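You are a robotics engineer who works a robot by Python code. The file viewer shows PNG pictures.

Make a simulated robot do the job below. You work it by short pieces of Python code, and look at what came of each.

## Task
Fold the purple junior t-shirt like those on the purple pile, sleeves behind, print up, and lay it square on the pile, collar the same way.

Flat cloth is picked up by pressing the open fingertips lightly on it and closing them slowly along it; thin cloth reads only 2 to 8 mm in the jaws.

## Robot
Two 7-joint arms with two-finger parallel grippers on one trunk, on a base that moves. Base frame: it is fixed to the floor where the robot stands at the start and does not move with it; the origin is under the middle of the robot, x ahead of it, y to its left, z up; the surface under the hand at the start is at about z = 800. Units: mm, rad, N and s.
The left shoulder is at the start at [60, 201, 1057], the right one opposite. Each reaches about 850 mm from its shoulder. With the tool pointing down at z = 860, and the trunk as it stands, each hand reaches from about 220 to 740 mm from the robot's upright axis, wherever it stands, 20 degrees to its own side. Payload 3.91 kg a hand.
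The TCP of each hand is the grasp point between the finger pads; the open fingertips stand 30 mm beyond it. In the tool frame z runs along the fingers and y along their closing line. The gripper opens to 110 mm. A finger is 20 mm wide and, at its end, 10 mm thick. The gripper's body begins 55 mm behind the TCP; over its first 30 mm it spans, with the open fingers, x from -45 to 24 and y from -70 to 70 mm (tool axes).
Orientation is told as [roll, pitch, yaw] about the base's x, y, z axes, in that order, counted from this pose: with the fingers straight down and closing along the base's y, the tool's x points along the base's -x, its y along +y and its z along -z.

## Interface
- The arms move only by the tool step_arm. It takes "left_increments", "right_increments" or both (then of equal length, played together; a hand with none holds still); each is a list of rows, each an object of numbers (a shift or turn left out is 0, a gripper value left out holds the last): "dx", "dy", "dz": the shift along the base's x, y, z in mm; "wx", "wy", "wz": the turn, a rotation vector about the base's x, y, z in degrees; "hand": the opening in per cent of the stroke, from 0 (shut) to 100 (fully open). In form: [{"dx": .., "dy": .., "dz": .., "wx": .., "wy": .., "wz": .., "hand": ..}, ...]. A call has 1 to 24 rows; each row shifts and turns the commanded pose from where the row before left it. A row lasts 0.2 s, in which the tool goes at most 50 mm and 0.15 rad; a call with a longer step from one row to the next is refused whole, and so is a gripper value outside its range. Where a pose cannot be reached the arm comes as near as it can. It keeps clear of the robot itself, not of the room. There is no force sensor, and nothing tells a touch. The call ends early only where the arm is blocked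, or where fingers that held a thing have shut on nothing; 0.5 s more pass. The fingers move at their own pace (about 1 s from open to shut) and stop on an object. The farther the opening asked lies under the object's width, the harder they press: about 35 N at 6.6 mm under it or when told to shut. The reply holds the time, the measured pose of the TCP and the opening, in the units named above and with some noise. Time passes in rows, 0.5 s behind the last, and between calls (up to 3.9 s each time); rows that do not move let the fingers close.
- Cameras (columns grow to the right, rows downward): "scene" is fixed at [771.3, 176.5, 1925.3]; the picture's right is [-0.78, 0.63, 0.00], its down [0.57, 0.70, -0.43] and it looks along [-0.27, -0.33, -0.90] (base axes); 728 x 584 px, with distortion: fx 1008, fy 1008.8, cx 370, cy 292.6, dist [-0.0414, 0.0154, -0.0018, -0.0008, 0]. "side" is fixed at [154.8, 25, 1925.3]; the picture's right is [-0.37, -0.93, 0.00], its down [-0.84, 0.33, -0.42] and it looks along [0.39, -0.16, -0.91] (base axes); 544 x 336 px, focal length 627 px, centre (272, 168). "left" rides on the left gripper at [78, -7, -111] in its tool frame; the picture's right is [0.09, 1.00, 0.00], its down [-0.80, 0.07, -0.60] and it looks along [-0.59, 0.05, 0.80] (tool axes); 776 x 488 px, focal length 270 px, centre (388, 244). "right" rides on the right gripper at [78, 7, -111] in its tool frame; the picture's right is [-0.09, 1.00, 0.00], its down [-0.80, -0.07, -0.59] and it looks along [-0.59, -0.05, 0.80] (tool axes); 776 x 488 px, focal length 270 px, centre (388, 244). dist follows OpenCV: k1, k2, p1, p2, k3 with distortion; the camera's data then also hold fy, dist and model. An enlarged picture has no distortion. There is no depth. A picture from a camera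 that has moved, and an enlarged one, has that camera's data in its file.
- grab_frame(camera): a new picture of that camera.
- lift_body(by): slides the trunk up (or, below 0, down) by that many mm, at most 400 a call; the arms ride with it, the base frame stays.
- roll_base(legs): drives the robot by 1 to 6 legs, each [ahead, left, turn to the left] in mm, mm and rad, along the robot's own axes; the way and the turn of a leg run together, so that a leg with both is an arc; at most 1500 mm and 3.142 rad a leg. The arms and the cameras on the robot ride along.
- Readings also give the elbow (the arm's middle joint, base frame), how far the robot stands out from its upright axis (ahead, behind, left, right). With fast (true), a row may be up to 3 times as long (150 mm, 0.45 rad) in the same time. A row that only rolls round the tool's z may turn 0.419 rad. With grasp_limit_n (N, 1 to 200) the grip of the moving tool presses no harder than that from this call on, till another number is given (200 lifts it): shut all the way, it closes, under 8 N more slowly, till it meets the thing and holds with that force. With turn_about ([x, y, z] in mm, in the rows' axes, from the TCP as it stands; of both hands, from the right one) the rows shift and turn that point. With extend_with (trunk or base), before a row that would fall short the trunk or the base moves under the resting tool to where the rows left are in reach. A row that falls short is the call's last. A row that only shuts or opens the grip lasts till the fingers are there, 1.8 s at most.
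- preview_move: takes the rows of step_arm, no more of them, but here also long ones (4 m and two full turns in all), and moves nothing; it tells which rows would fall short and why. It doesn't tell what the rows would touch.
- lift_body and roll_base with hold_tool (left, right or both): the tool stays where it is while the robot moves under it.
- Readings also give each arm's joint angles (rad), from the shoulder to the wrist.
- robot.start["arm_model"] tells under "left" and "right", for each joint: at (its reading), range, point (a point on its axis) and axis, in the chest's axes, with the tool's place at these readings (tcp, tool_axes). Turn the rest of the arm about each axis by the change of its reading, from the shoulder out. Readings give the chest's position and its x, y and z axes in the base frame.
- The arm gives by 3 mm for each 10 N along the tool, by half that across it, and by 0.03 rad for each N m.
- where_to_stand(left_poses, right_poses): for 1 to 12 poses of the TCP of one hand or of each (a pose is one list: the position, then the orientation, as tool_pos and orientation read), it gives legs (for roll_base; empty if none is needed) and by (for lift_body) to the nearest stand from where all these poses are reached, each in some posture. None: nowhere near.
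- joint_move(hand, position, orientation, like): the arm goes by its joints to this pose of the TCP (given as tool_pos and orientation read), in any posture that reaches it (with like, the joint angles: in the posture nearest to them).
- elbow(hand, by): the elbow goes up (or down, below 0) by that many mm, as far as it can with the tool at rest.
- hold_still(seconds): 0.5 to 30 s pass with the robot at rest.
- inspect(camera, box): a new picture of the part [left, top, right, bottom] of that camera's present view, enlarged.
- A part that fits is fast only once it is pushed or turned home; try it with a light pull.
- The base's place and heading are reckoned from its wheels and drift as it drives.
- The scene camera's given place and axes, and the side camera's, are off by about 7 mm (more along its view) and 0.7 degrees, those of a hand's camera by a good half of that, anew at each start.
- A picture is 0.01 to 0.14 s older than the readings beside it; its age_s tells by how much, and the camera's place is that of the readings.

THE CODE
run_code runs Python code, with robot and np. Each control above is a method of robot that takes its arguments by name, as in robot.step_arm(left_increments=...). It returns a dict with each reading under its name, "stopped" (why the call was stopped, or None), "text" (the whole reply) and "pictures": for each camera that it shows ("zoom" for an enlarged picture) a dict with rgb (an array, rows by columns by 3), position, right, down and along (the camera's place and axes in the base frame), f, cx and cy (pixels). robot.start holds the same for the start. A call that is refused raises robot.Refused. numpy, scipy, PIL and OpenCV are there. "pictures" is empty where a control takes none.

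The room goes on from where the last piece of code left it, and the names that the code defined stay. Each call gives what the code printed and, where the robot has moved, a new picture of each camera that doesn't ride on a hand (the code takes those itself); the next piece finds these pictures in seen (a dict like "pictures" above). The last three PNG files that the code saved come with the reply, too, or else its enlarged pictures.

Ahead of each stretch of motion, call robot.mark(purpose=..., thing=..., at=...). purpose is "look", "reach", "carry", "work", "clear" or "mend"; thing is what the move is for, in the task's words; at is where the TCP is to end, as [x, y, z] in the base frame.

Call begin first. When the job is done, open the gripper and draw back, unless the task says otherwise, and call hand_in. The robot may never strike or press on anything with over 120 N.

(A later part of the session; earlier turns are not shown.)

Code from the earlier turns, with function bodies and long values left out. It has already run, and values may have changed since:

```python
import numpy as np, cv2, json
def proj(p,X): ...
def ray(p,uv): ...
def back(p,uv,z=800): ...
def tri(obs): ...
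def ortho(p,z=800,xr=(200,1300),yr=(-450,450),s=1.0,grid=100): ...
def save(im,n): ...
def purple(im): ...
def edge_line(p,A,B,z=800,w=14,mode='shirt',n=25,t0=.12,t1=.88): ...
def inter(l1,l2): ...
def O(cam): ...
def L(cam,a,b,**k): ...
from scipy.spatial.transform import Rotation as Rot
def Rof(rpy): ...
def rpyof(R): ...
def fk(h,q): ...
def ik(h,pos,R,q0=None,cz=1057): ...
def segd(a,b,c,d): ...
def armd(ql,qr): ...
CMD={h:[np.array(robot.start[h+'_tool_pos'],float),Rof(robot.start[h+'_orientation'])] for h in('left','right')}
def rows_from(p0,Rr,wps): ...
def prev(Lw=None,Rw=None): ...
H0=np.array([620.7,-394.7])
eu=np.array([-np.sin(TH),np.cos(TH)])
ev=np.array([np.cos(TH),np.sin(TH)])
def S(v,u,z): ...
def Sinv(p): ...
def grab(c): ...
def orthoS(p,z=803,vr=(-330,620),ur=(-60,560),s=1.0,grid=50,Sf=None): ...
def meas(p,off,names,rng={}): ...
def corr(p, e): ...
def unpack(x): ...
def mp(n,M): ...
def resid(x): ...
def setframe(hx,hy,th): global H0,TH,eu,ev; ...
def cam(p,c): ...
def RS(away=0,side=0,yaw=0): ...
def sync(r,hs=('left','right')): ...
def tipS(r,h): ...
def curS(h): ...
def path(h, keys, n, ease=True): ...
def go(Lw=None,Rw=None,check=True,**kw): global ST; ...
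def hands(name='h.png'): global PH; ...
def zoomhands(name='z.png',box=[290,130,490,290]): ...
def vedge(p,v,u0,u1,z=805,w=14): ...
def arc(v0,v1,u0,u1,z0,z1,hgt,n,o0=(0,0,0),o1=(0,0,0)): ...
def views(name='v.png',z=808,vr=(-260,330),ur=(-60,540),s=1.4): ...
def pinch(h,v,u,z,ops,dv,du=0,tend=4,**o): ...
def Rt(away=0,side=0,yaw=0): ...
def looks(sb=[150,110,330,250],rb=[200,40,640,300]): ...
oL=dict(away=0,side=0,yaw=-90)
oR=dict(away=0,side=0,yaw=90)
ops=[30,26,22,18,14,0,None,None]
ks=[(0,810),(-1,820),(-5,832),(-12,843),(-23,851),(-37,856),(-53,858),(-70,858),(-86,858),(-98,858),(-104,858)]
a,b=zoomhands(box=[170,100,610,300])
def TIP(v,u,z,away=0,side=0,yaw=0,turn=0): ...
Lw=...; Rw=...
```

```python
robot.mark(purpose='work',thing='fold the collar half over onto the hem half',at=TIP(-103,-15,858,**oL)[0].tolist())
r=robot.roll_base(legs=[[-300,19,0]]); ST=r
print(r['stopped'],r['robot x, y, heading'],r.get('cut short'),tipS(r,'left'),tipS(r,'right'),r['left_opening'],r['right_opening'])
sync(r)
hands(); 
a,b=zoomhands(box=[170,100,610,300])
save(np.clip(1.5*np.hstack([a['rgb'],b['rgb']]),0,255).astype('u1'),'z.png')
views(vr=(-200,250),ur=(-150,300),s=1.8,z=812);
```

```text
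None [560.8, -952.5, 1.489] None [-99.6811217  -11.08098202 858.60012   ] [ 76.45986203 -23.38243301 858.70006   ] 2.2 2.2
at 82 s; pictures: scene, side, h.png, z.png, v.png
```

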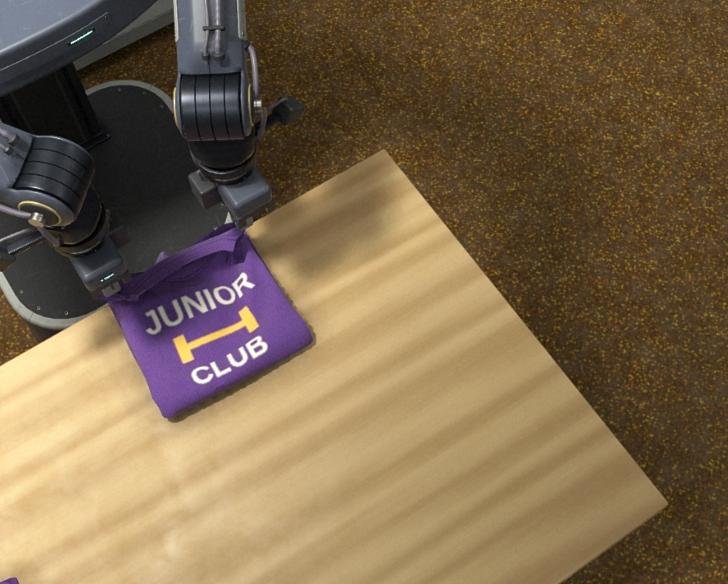

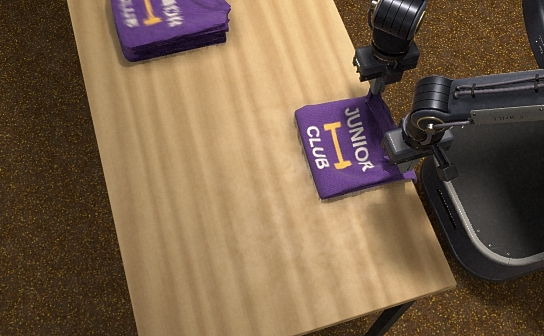

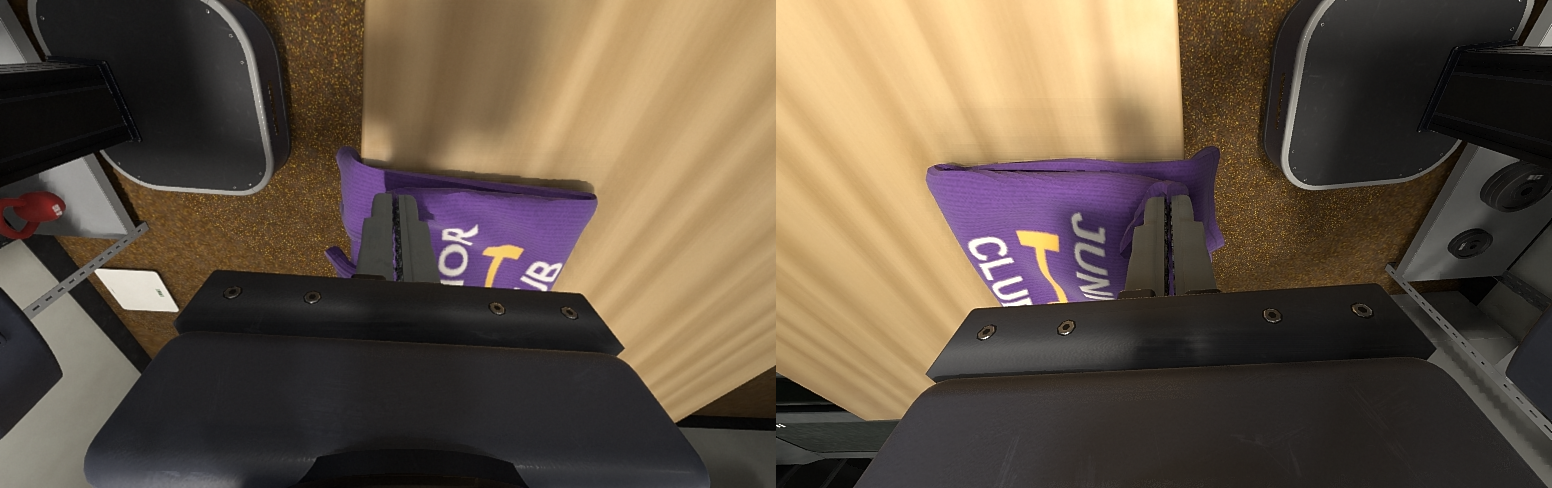

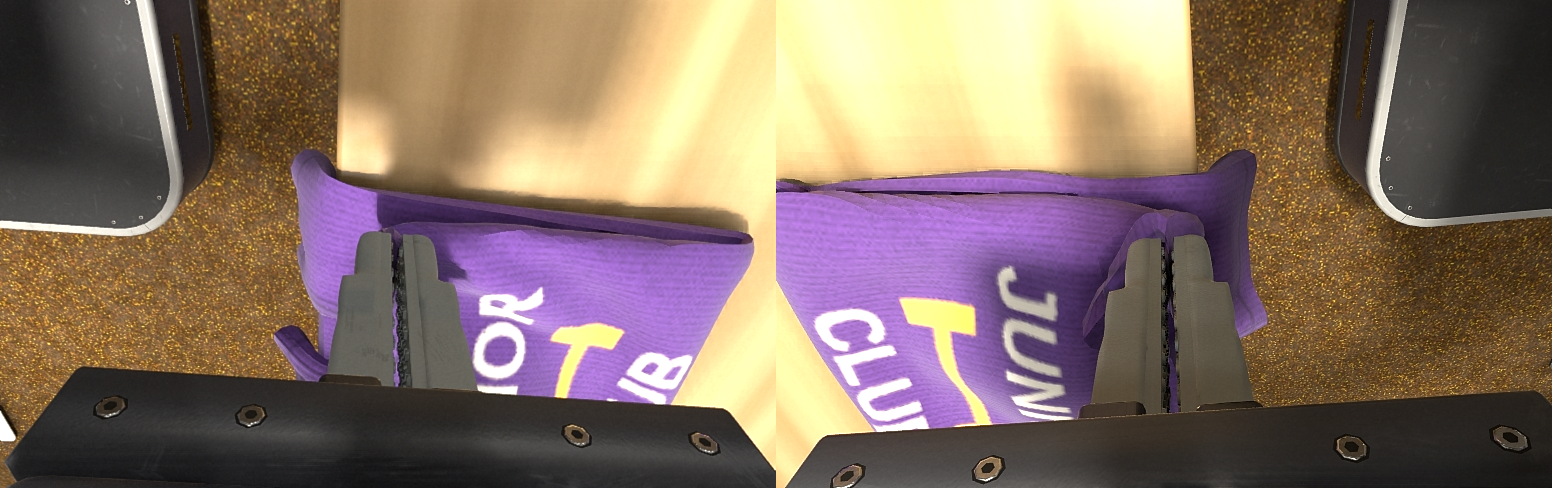

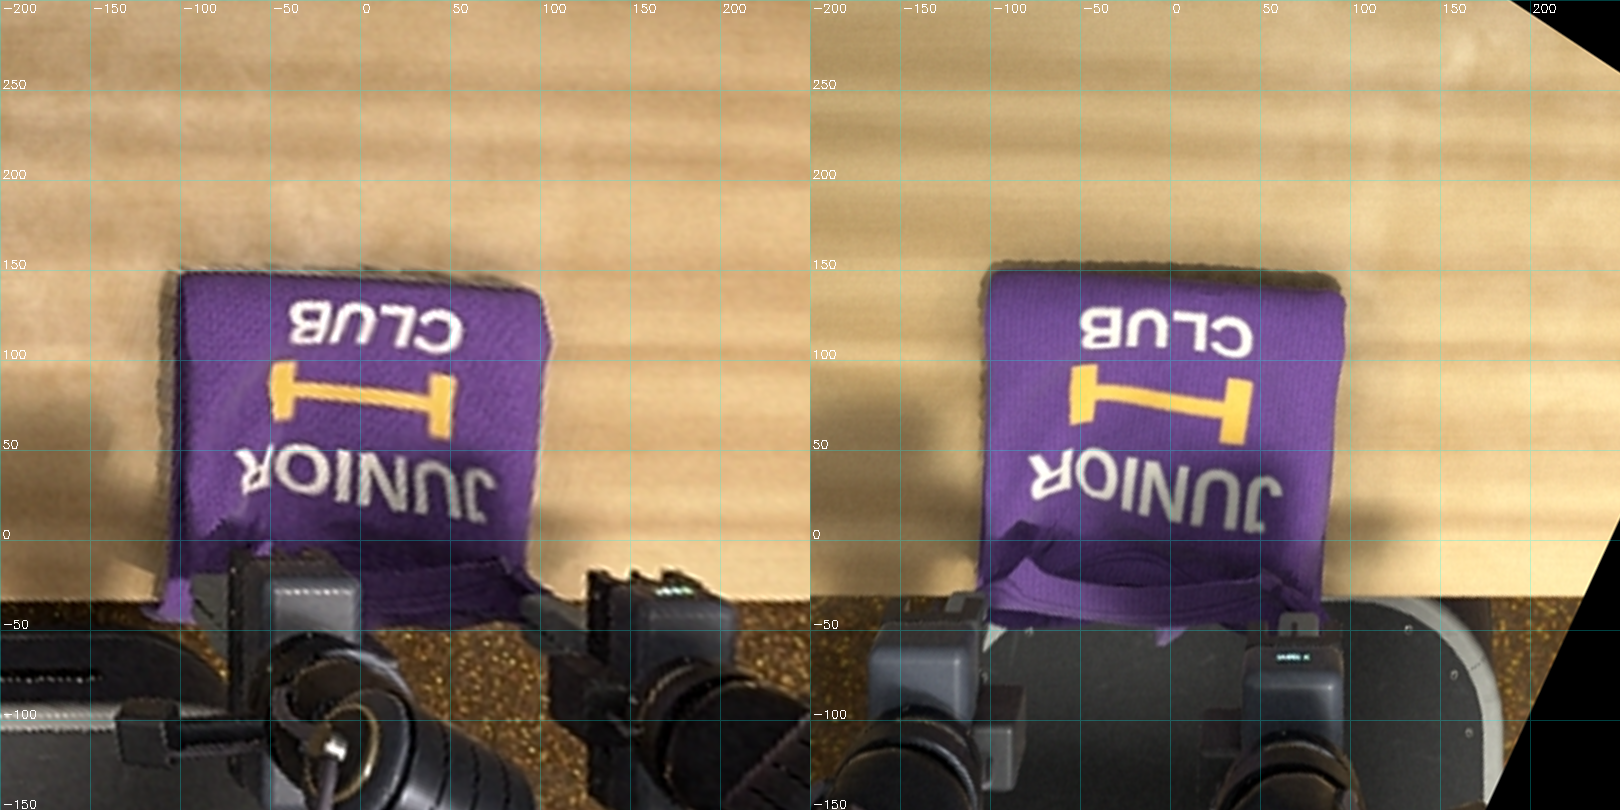

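```python
hl,hr=cam(a,'left'),cam(b,'right'); sc_=cam(grab('scene'),'scene')
print('table edge in hand cams',Sinv(back(hl,(338,100),800)),Sinv(back(hr,(1194-776,100),800)))
Lk=[(-100,-17,855,0,None),(-101,-28,849,3,None),(-101,-40,840,7,None),(-102,-50,830,11,None),(-102,-57,820,15,None),(-102,-60,812,18,None),(-102,-60,808,20,16),(-102,-62,806,20,24),(-102,-67,804,19,None),(-102,-76,802,17,None),(-102,-88,801,14,None),(-102,-100,803,11,None),(-101,-108,815,8,None),(-98,-104,835,5,None),(-94,-86,852,2,None),(-90,-60,860,0,None)]
Rk=[(76,-28,855,0,None),(76,-37,849,3,None),(76,-47,840,7,None),(76,-55,830,11,None),(76,-61,820,15,None),(76,-63,812,18,None),(76,-63,808,20,16),(76,-65,806,20,24),(76,-70,804,19,None),(76,-79,802,17,None),(76,-90,801,14,None),(76,-102,803,11,None),(75,-110,815,8,None),(73,-106,835,5,None),(71,-88,852,2,None),(70,-62,860,0,None)]
Lw=[(*TIP(v,u,z,aw,0,-90),op) for v,u,z,aw,op in Lk]; Rw=[(*TIP(v,u,z,aw,0,90),op) for v,u,z,aw,op in Rk]
robot.mark(purpose='clear',thing='shoulders of the t-shirt',at=Lw[-1][0].tolist())
r=go(Lw,Rw)
a,b=zoomhands(box=[170,100,610,300])
save(np.clip(1.5*np.hstack([a['rgb'],b['rgb']]),0,255).astype('u1'),'z.png')
views(vr=(-200,200),ur=(-150,220),s=2.1,z=812);
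c=robot.inspect(camera='scene',box=[80,200,340,430])['pictures']['zoom']; save(np.clip(c['rgb']*1.3,0,255).astype('u1'),'b.png')
```

```text
table edge in hand cams [-136.82361892  -34.35008251  800.        ] [109.33819299 -40.39121704 800.        ]
t 85.5 stopped None {"left joints allow a turn about the tool's z of": [2.443, -5.061], "right joints allow a turn about the tool's z of": [5.061, -2.443]} | l tip [-90.5 -60.4 860.5] cmd [-90. -60. 860.] open 24.4 | r tip [ 70.  -62.3 860.6] cmd [ 70. -62. 860.] open 24.4
at 85 s; pictures: scene, side, z.png, v.png, b.png
```

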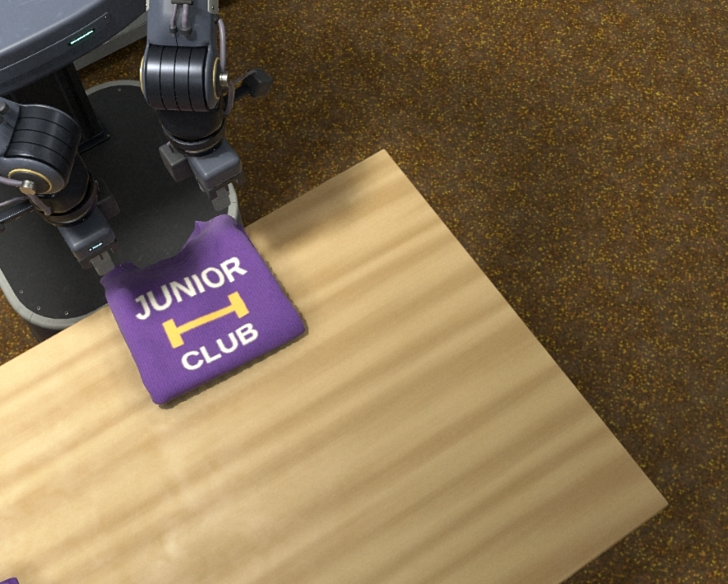

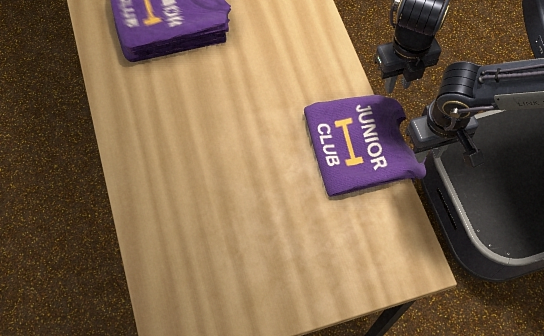

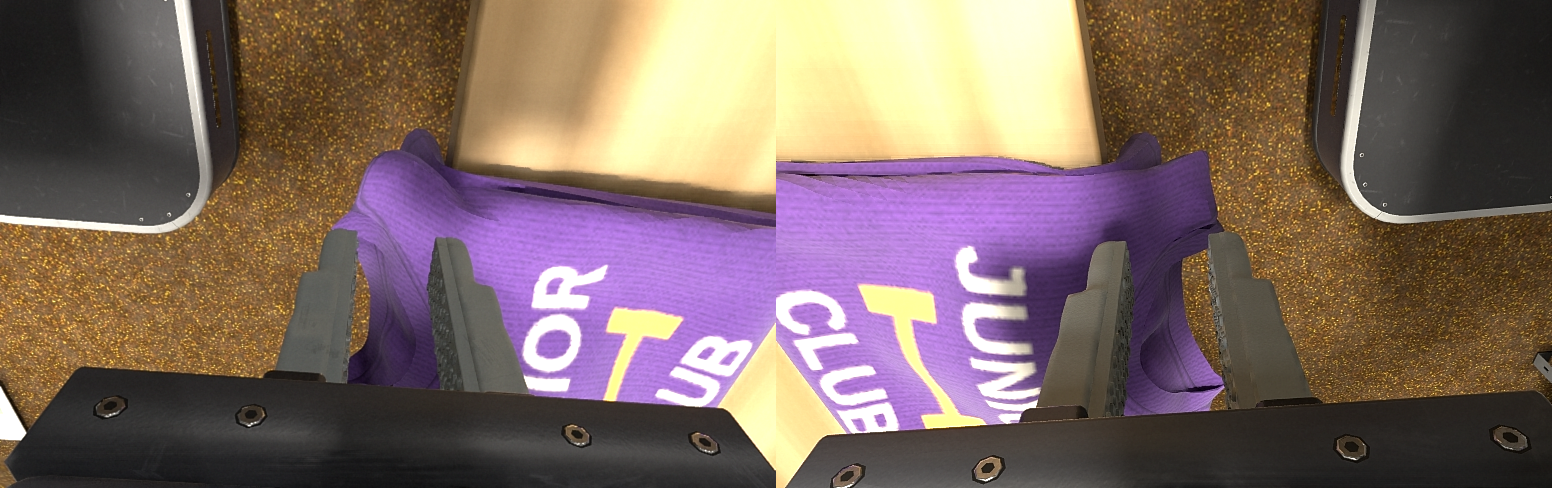

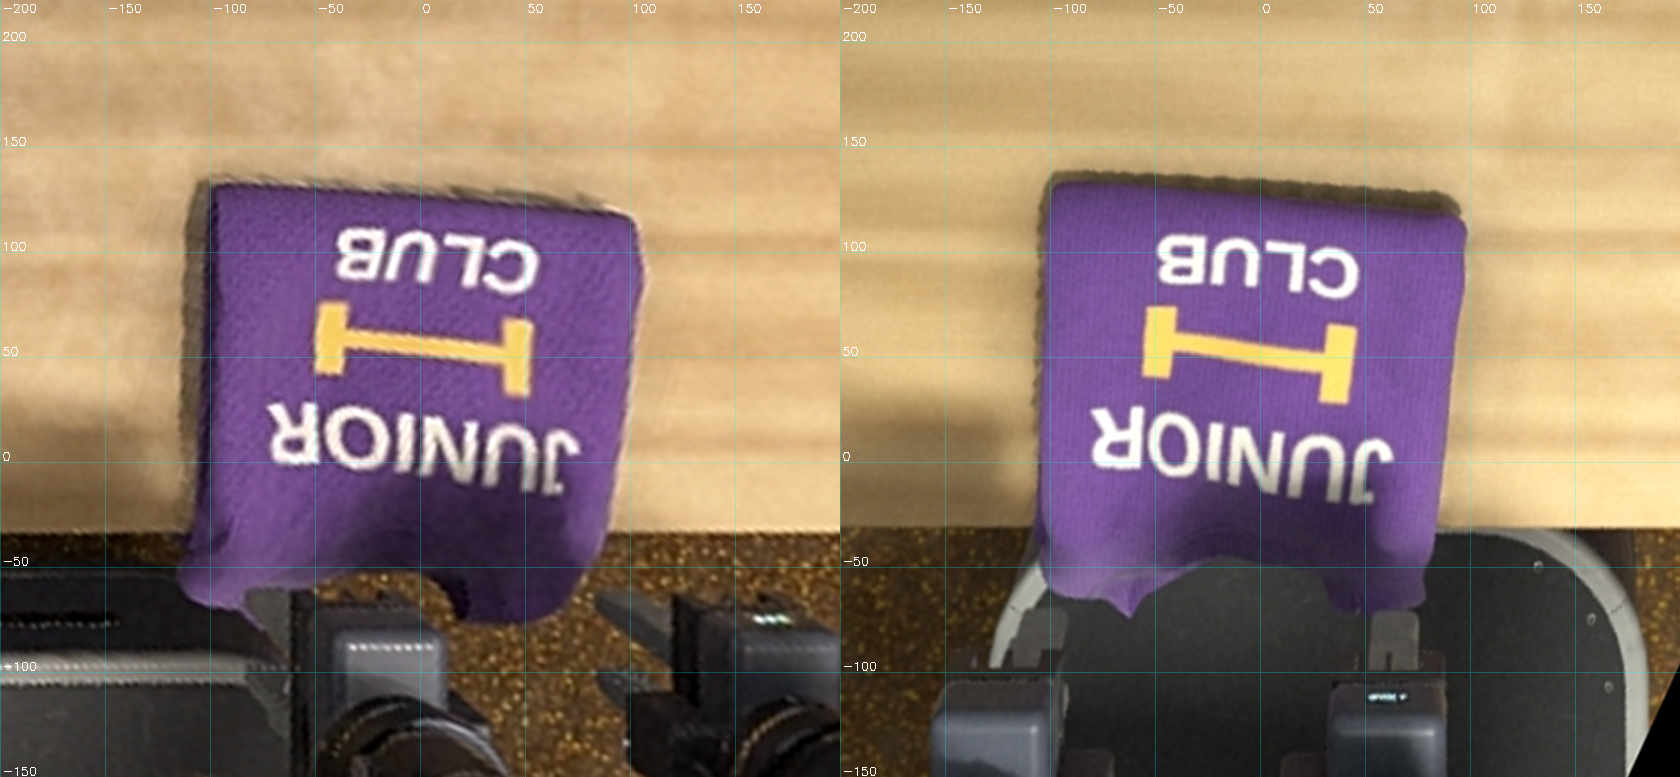

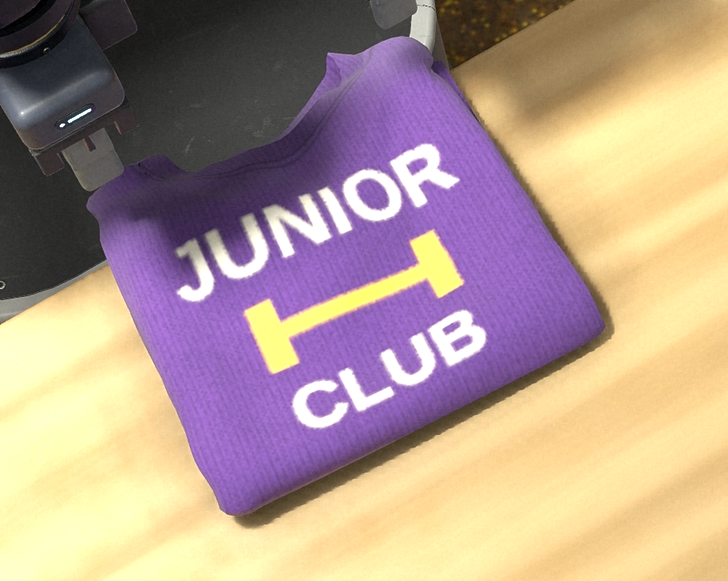

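```python
Lk=[(-87,-30,860),(-84,5,854),(-82,28,840),(-82,35,824),(-82,35,813),(-82,35,808.5),(-82,35,808.5)]
Rk=[(68,-34,860),(65,-3,854),(63,17,840),(62,22,824),(62,22,813),(62,22,808.5),(62,22,808.5)]
for f in (.08,.25,.45,.65,.85,.97,1):
    Lk.append((-82-1*f,35+47*f,808.5)); Rk.append((62-1*f,22+60*f,808.5))
Lw=[(*TIP(*k,**oL),None) for k in Lk]; Rw=[(*TIP(*k,**oR),None) for k in Rk]
robot.mark(purpose='mend',thing='folded t-shirt, slid too far over the edge',at=Lw[-1][0].tolist())
r=go(Lw,Rw)
hands()
views(vr=(-200,200),ur=(-150,220),s=2.1,z=812);
c=robot.inspect(camera='scene',box=[80,200,360,460])['pictures']['zoom']; save(np.clip(c['rgb']*1.3,0,255).astype('u1'),'b.png')
```

```text
t 88.6 stopped None {"left joints allow a turn about the tool's z of": [1.92, -4.538], "right joints allow a turn about the tool's z of": [4.363, -1.92]} | l tip [-83.   82.8 809.2] cmd [-83.   82.  808.5] open 24.2 | r tip [ 60.5  82.4 809.9] cmd [ 61.   82.  808.5] open 24.4
at 89 s; pictures: scene, side, h.png, v.png, b.png
```

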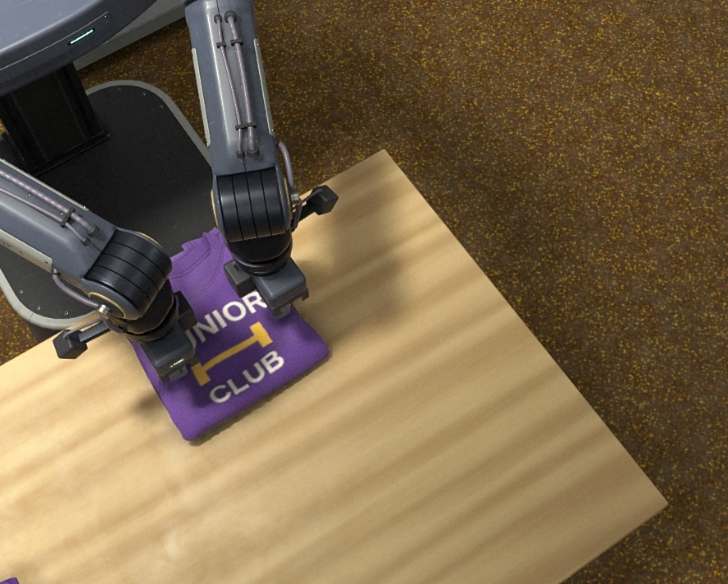

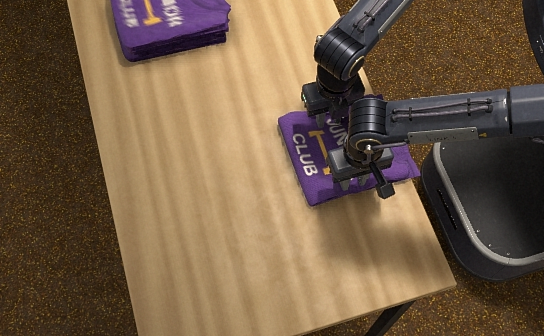

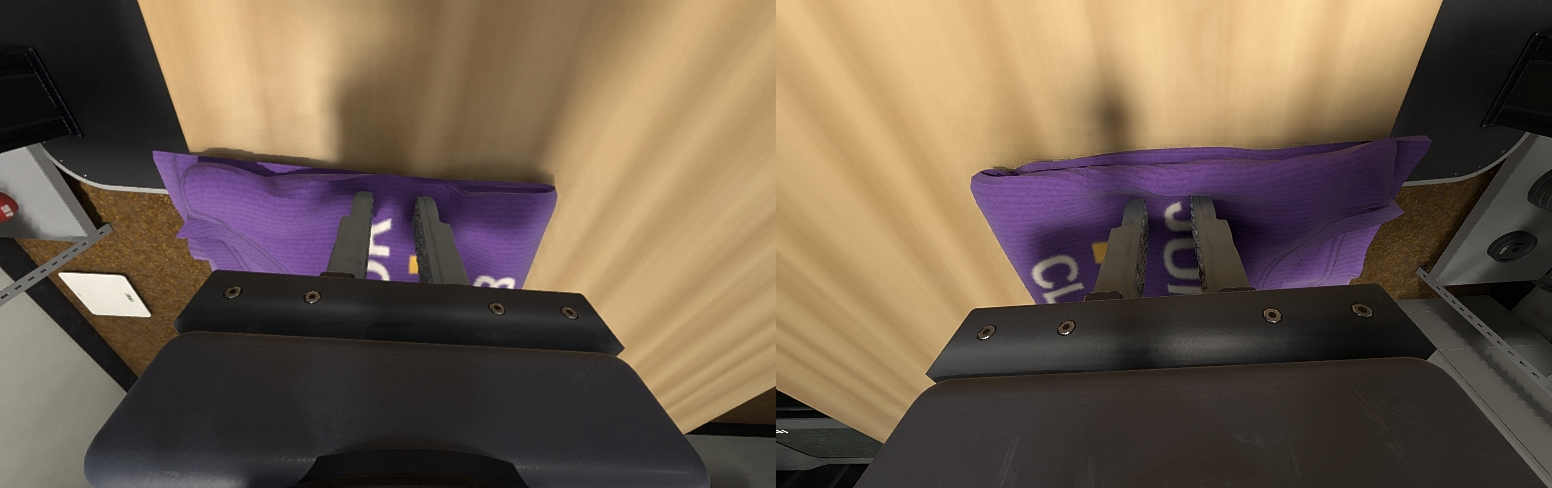

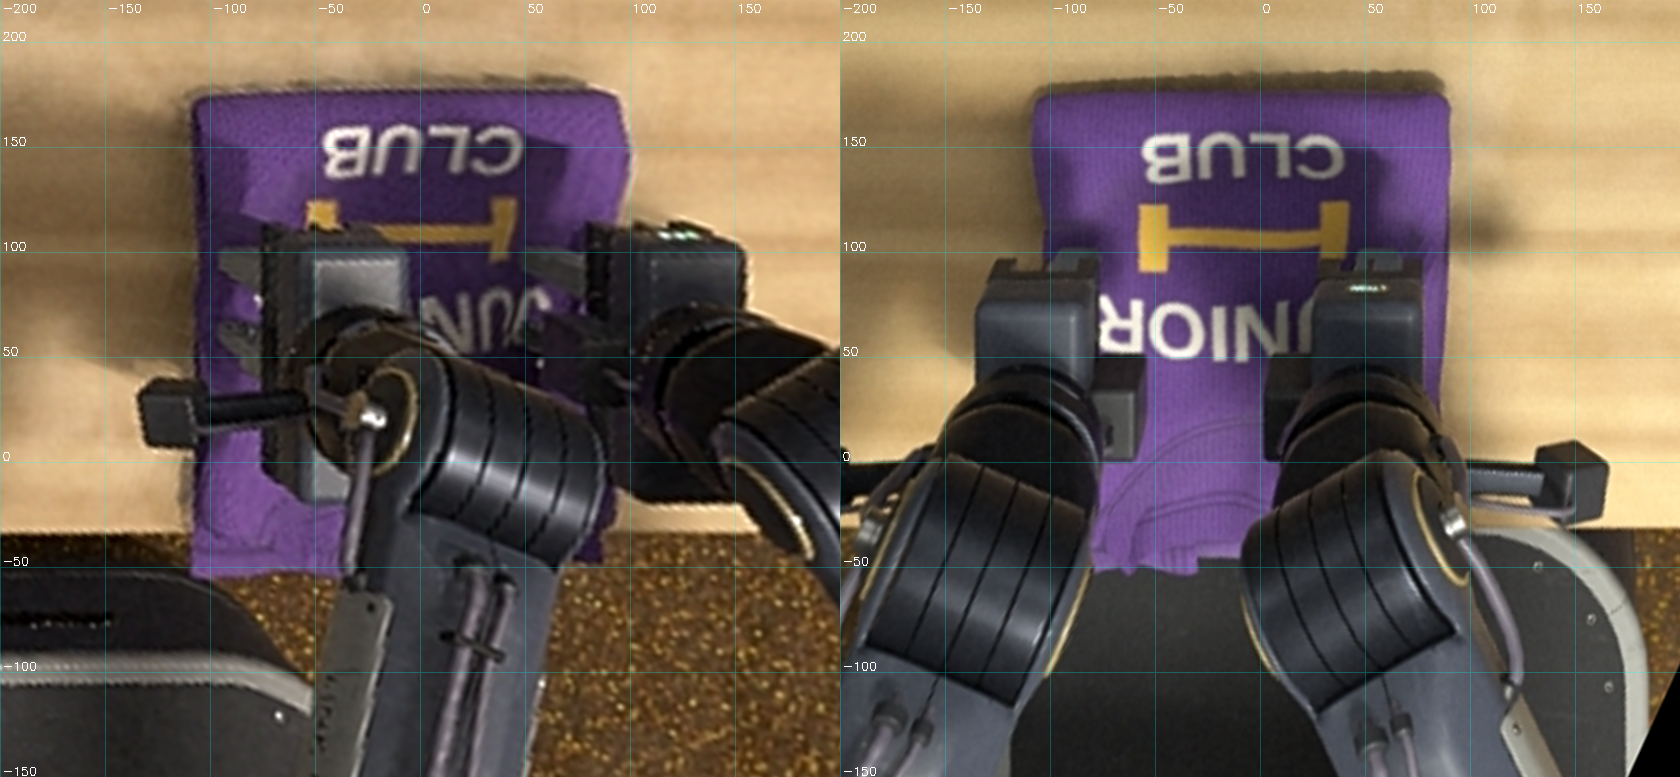

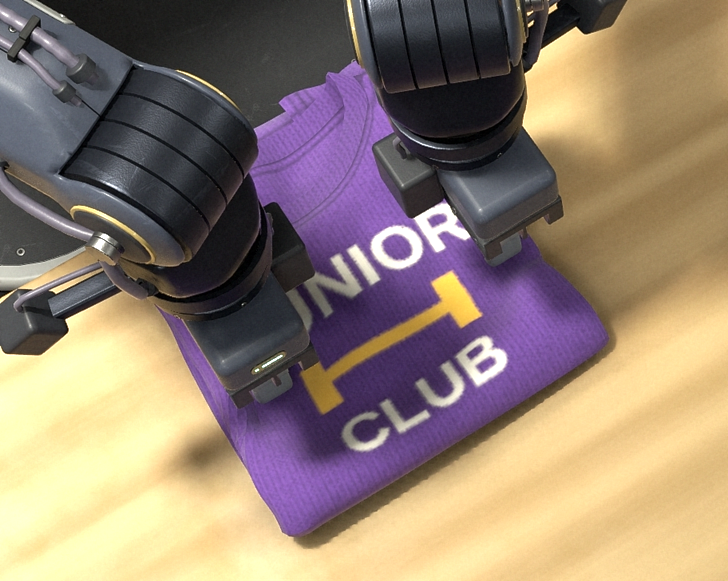

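```python
a=robot.inspect(camera='left',box=[130,130,310,280])['pictures']['zoom']; b=robot.inspect(camera='right',box=[490,115,680,290])['pictures']['zoom']
save(np.clip(1.4*np.hstack([a['rgb'],b['rgb']]),0,255).astype('u1'),'z.png')
save(np.clip(1.3*np.hstack([orthoS(cam(a,'left'),z=808,vr=(-130,20),ur=(-100,50),s=5,grid=10),orthoS(cam(b,'right'),z=808,vr=(-40,110),ur=(-100,50),s=5,grid=10)]),0,255).astype('u1'),'a.png')
hl,hr=cam(PH['left'],'left'),cam(PH['right'],'right')
def uedge(p,u,v0,v1,z=800,w=10):
    l=edge_line(p,S(v0,u,0)[:2],S(v1,u,0)[:2],z=z,w=w,t0=0,t1=1)
    a=Sinv(np.r_[l[0],0]); d=np.array([l[1]@ev,l[1]@eu]); return [round(a[1]+(v-a[0])*d[1]/d[0],1) for v in(v0,v1)]
print(uedge(hl,-36,-185,-125),uedge(hr,-38,100,160))
```

```text
[np.float64(-32.9), np.float64(-33.2)] [np.float64(-39.9), np.float64(-40.0)]
at 89 s; pictures: z.png, a.png
```

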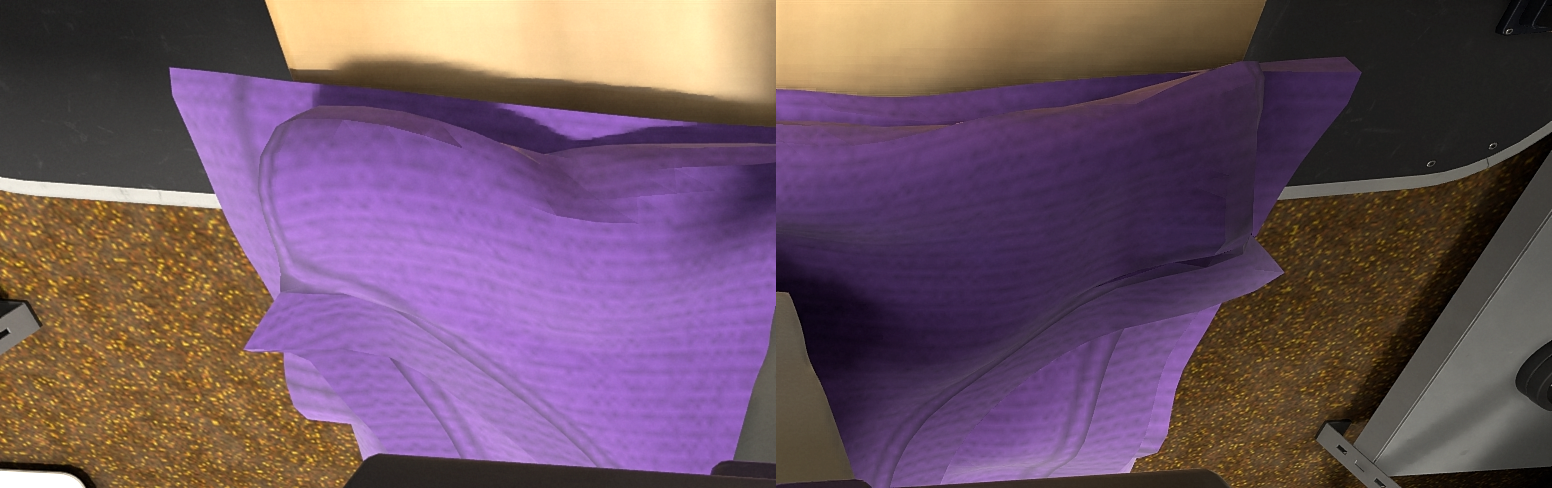

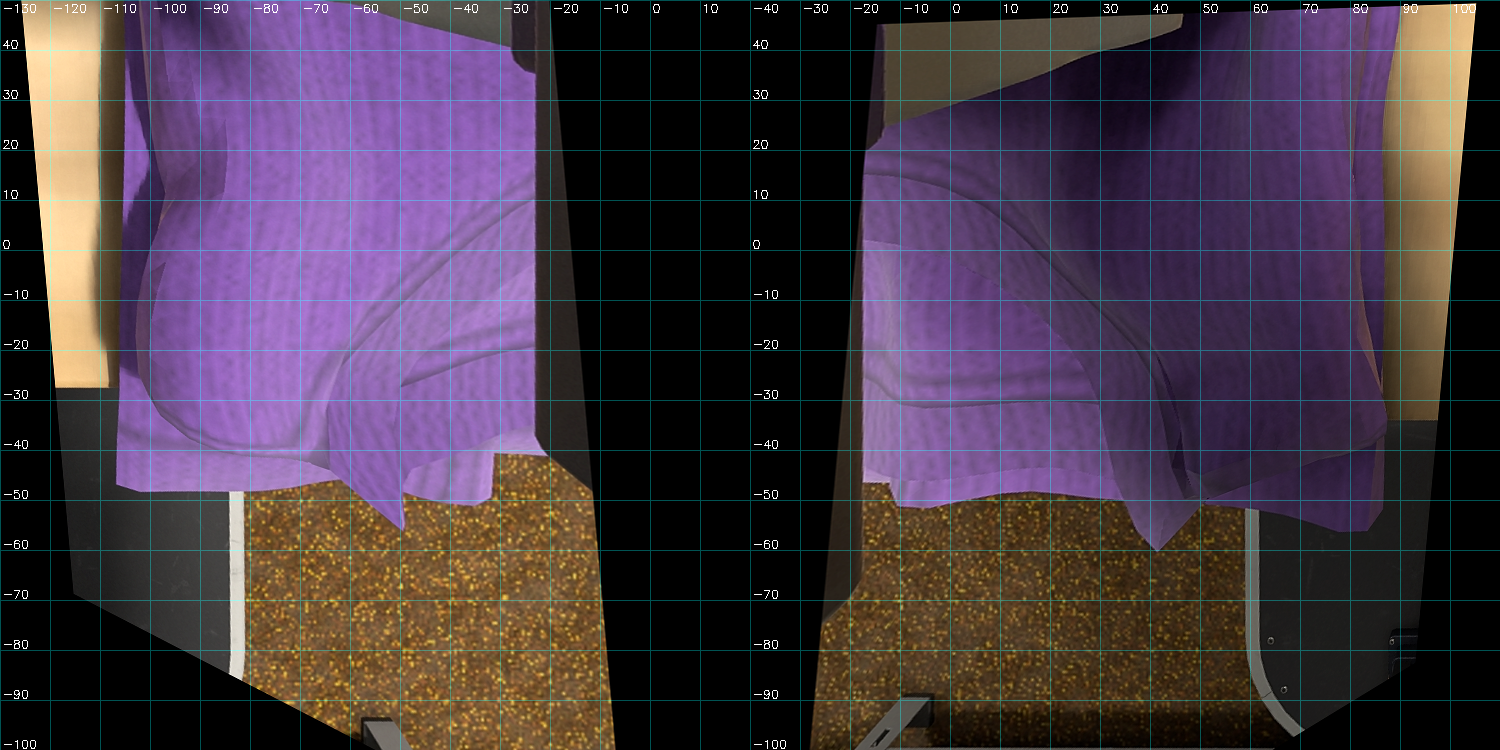

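```python
Lk=[((-83,78,808.5,0),None),((-83,70,808.5,0),None),((-83,62,808.5,0),None),((-83,59,808.5,0),None),((-83,59,812,0),None),((-83,59,826,0),None),((-83,54,843,2),None)]
Rk=[((61,78,808.5,0),None),((61,70,808.5,0),None),((61,62,808.5,0),None),((61,59,808.5,0),None),((61,59,812,0),None),((61,59,826,0),None),((61,54,843,2),None)]
Lw=[(*TIP(*k,0,-90),op) for k,op in Lk]; Rw=[(*TIP(*k,0,90),op) for k,op in Rk]
import copy
sv=copy.deepcopy(CMD)
CMD['left']=[Lw[-1][0],Lw[-1][1]]; CMD['right']=[Rw[-1][0],Rw[-1][1]]
Lw+=path('left',[(.3,*TIP(-85,-5,866,24,0,-90,-4),30),(.65,*TIP(-88,-80,850,56,0,-90,-9),55),(1,*TIP(-88,-105,812,85,0,-90,-12),76)],17,ease=False)
Rw+=path('right',[(.3,*TIP(64,-5,866,24,0,90,4),30),(.65,*TIP(70,-80,850,56,0,90,9),55),(1,*TIP(74,-105,812,85,0,90,12),76)],17,ease=False)
CMD.update(sv)
robot.mark(purpose='reach',thing='collar end of the folded t-shirt',at=Lw[-1][0].tolist())
r=go(Lw,Rw); print(r['left_joint angles'],r['right_joint angles'])
hands()
views(vr=(-200,200),ur=(-150,220),s=2.1,z=812);
```

```text
PREVIEW right hand would fall short: row 20, 21, 22, 23, 24 (row 20: joint 5 at its end (1 is at the shoulder); short by 10.0 mm and 0.087 rad; another posture of the arm reaches the last pose; with extend_with the robot looks for a place from which the rows are in reach)
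Traceback (most recent call last):
  File "code43", line 12, in <module>
    r=go(Lw,Rw); print(r['left_joint angles'],r['right_joint angles'])
  File "code13", line 35, in go
    if 'every row is in reach' not in t: print('PREVIEW',t); raise RuntimeError('preview')
                                                             ^^^^^^^^^^^^^^^^^^^^^^^^^^^^^
RuntimeError: preview
at 89 s; pictures: scene, side
```

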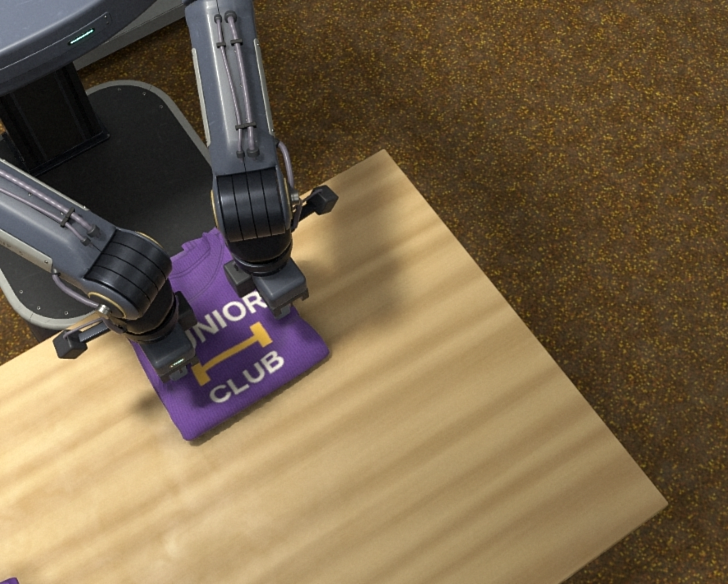

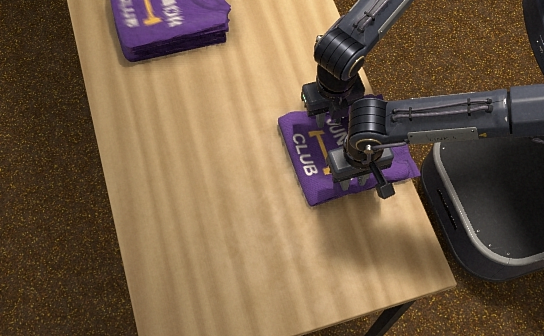

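```python
print(ST['left_joint angles'],ST['right_joint angles'],ST['left_elbow'],ST['right_elbow'])
def swing(tm,te,um=-80,zm=850,ue=-105,ze=812,aw=85,n=17):
    Lw=[(*TIP(*k,0,-90),op) for k,op in Lk]; Rw=[(*TIP(*k,0,90),op) for k,op in Rk]
    sv=copy.deepcopy(CMD)
    CMD['left']=[Lw[-1][0],Lw[-1][1]]; CMD['right']=[Rw[-1][0],Rw[-1][1]]
    Lw+=path('left',[(.3,*TIP(-85,-5,866,aw*.3,0,-90,-tm*.5),30),(.65,*TIP(-84,um,zm,aw*.65,0,-90,-tm),55),(1,*TIP(-82,ue,ze,aw,0,-90,-te),76)],n,ease=False)
    Rw+=path('right',[(.3,*TIP(64,-5,866,aw*.3,0,90,tm*.5),30),(.65,*TIP(66,um,zm,aw*.65,0,90,tm),55),(1,*TIP(66,ue,ze,aw,0,90,te),76)],n,ease=False)
    CMD.update(sv); return Lw,Rw
for tm,te in ((0,0),(0,10),(-8,0),(-8,8),(5,5),(18,18),(25,20),(30,30)):
    print(tm,te,prev(*swing(tm,te))[:260])
```

```text
[-0.141, 1.293, 0.143, 0.778, -0.525, 1.19, -1.164] [-0.037, 1.335, 0.475, 0.77, -0.853, 1.278, -1.045] [402.0, -555.0, 1161.0] [809.0, -580.0, 1137.0]
0 0 every row is in reach
0 10 every row is in reach
-8 0 every row is in reach
-8 8 every row is in reach
5 5 every row is in reach
18 18 right hand would fall short: row 19, 20, 21, 22, 23, 24 (row 19: joint 5 at its end (1 is at the shoulder); short by 7.0 mm and 0.07 rad; another posture of the arm reaches the last pose; with extend_with the robot looks for a place from which the rows are in 
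25 20 right hand would fall short: row 20, 21, 22, 23, 24 (row 20: joint 2, 5 at its end (1 is at the shoulder); short by 11.0 mm and 0.087 rad; another posture of the arm reaches the last pose; with extend_with the robot looks for a place from which the rows are in
30 30 right hand would fall short: row 21, 22, 23, 24 (row 21: joint 2, 5 at its end (1 is at the shoulder); short by 8.0 mm and 0.07 rad; another posture of the arm reaches the last pose; with extend_with the robot looks for a place from which the rows are in reach
at 89 s; pictures: scene, side
```

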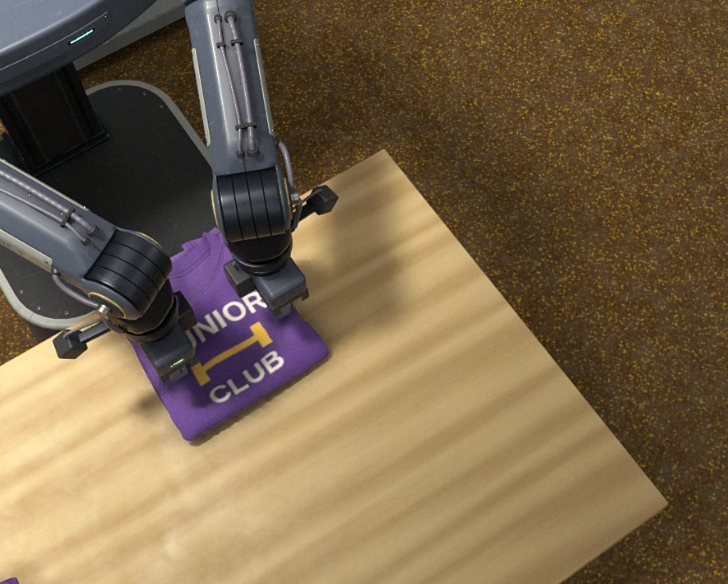

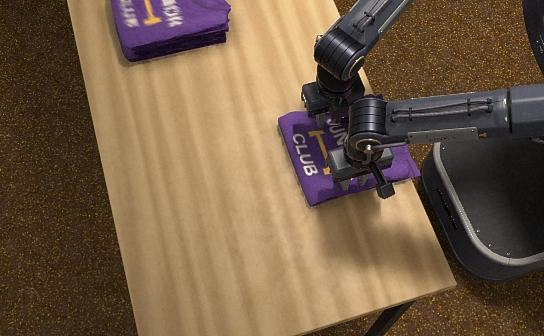

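```python
Lw,Rw=swing(0,0)
def two(ks,vl=-80,vr=64): return [(*TIP(vl,u,z,aw,0,-90),) for u,z,aw in ks],[(*TIP(vr,u,z,aw,0,90),) for u,z,aw in ks]
L2,R2=two([(-90,790,90),(-40,790,90),(-40,806,90),(-20,870,80),(30,950,65),(110,1050,50),(160,1120,45),(130,1080,48),(60,1000,55),(-20,920,65),(-70,872,72)])
print(prev([Lw[i] for i in (6,10,14,17,20,23)]+L2,[Rw[i] for i in (6,10,14,17,20,23)]+R2)[:600])
robot.mark(purpose='reach',thing='collar end of the folded t-shirt',at=Lw[-1][0].tolist())
r=go(Lw,Rw); print(r['left_joint angles'],r['right_joint angles'])
hands()
views(vr=(-200,200),ur=(-150,220),s=2.1,z=812);
```

```text
left hand would fall short: row 12, 13, 14, 15 (row 12: joint 7 at its end (1 is at the shoulder); short by 36.0 mm and 0.07 rad; another posture of the arm reaches the last pose; with extend_with the robot looks for a place from which the rows are in reach)
t 97.2 stopped None {"left joints allow a turn about the tool's z of": [0.0, -4.712], "right joints allow a turn about the tool's z of": [1.571, 0.0]} | l tip [ -82.3 -104.7  812.6] cmd [ -82. -105.  812.] open 76.2 | r tip [  65.9 -104.9  812.3] cmd [  66. -105.  812.] open 76.2
[-0.518, 1.562, -0.182, 2.162, 0.548, -1.904, -1.468] [-0.403, 1.545, -0.093, 2.162, -2.681, 1.962, 1.545]
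at 97 s; pictures: scene, side, h.png, v.png
```

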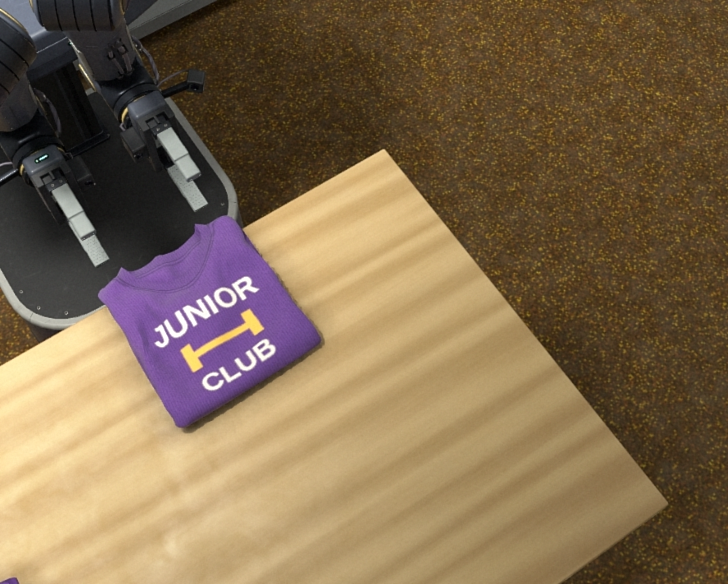

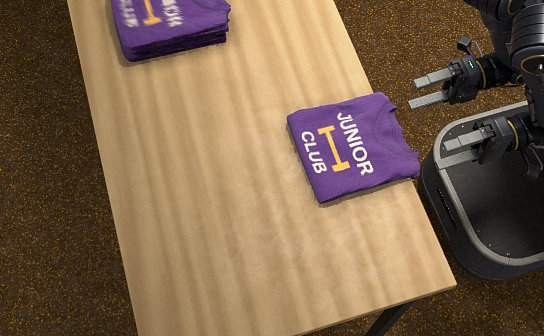

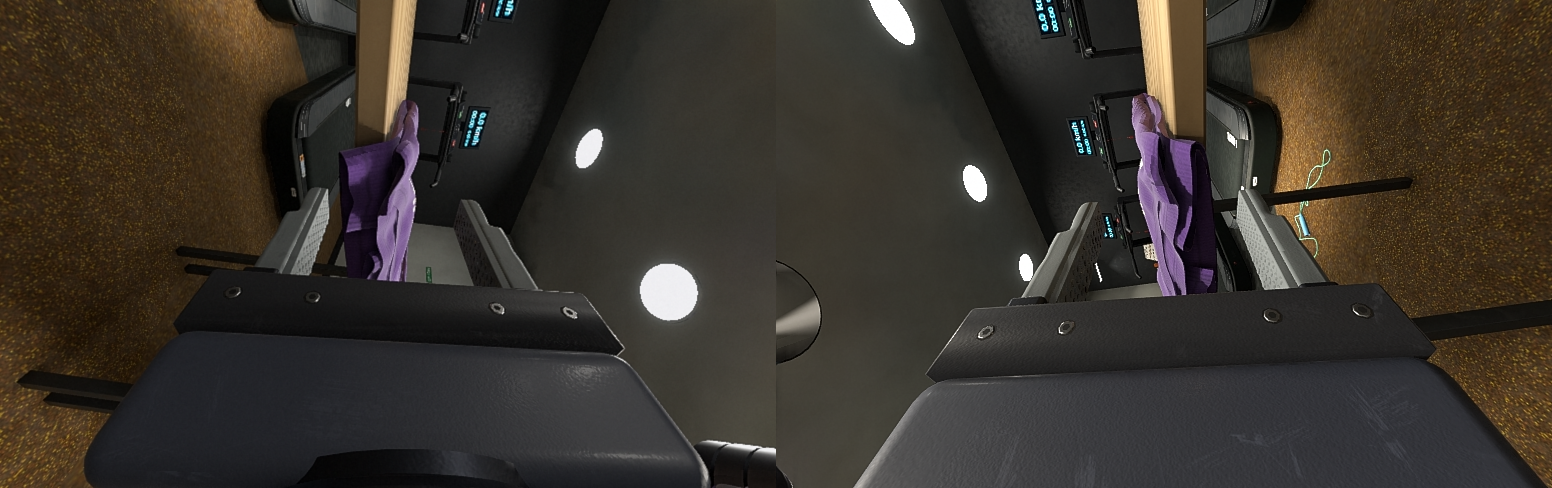

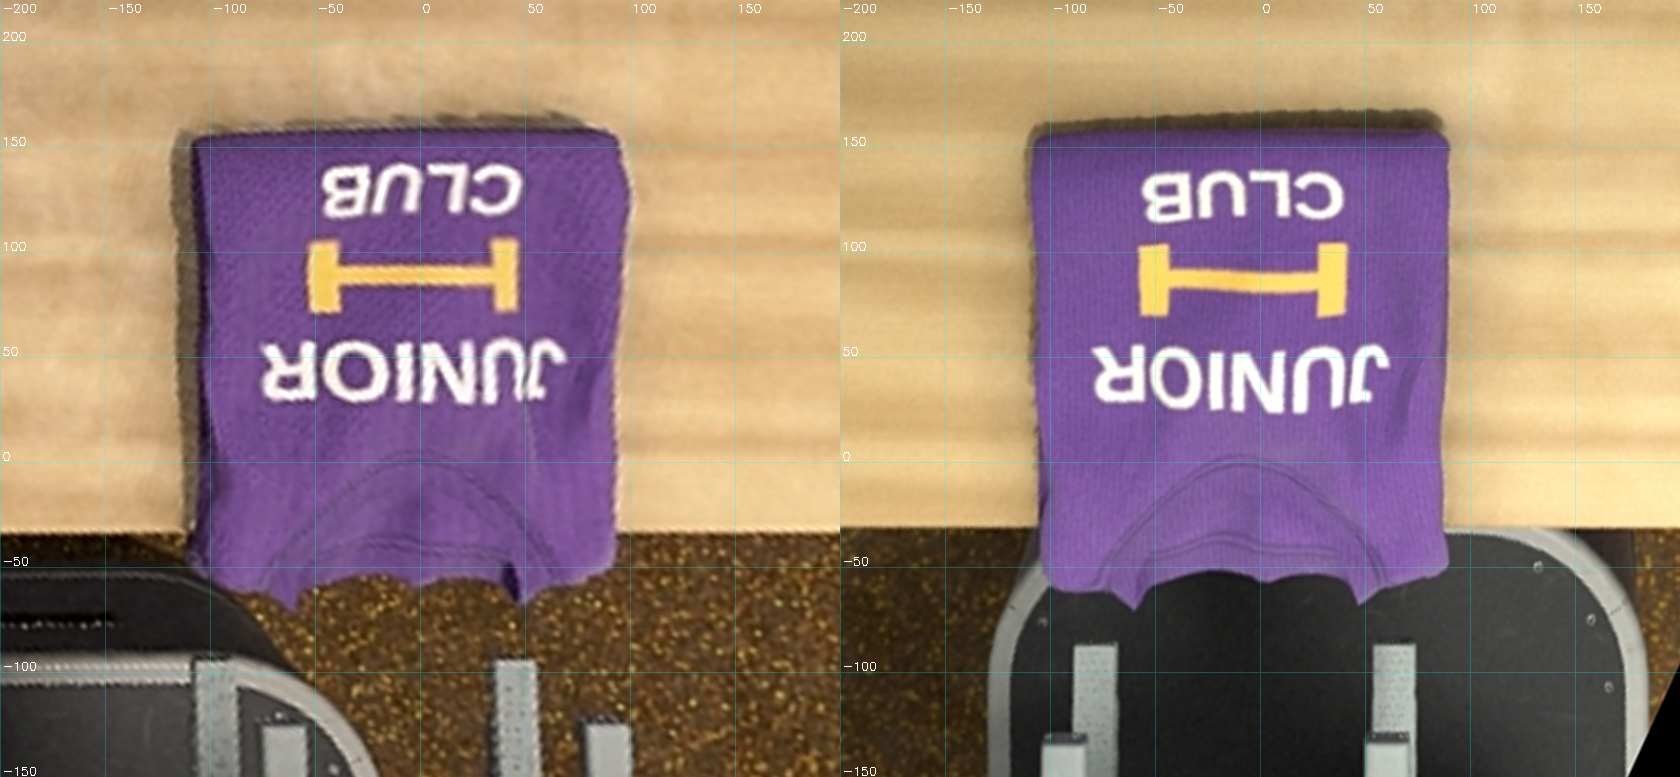

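```python
a=robot.inspect(camera='left',box=[290,80,490,290])['pictures']['zoom']; b=robot.inspect(camera='right',box=[290,80,490,290])['pictures']['zoom']
def sideview(p,v,ur=(-130,60),zr=(730,860),s=5):
    us=np.arange(ur[0],ur[1],1/s); zs=np.arange(zr[1],zr[0],-1/s); Z,U=np.meshgrid(zs,us,indexing='ij')
    XY=H0+v*ev+U[...,None]*eu; uv,zz=proj(p,np.concatenate([XY,Z[...,None]],-1)); uv[zz<=0]=-10
    im=cv2.remap(np.ascontiguousarray(p['rgb']),uv[...,0].astype('f4'),uv[...,1].astype('f4'),cv2.INTER_CUBIC); im=np.clip(im*1.5,0,255).astype('u1'); ov=im.copy()
    for z in range(zr[0]//10*10+10,zr[1],10): cv2.line(ov,(0,int((zr[1]-z)*s)),(im.shape[1],int((zr[1]-z)*s)),(0,255,255),1)
    for u in range(ur[0]//10*10+10,ur[1],10): cv2.line(ov,(int((u-ur[0])*s),0),(int((u-ur[0])*s),im.shape[0]),(0,255,255),1)
    im=cv2.addWeighted(im,.8,ov,.2,0)
    for z in range(zr[0]//10*10+10,zr[1],10): cv2.putText(im,str(z),(2,int((zr[1]-z)*s)-2),0,.4,(255,255,255),1)
    for u in range(ur[0]//10*10+10,ur[1],10): cv2.putText(im,str(u),(int((u-ur[0])*s)+2,12),0,.4,(255,255,255),1)
    return im
save(np.clip(1.5*np.hstack([np.rot90(a['rgb'],1),np.rot90(b['rgb'],-1)]),0,255).astype('u1'),'z.png')
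save(np.hstack([sideview(cam(a,'left'),-106,ur=(-110,60)),sideview(cam(b,'right'),84,ur=(-110,60))]),'a.png')
```

```text
at 97 s; pictures: z.png, a.png
```

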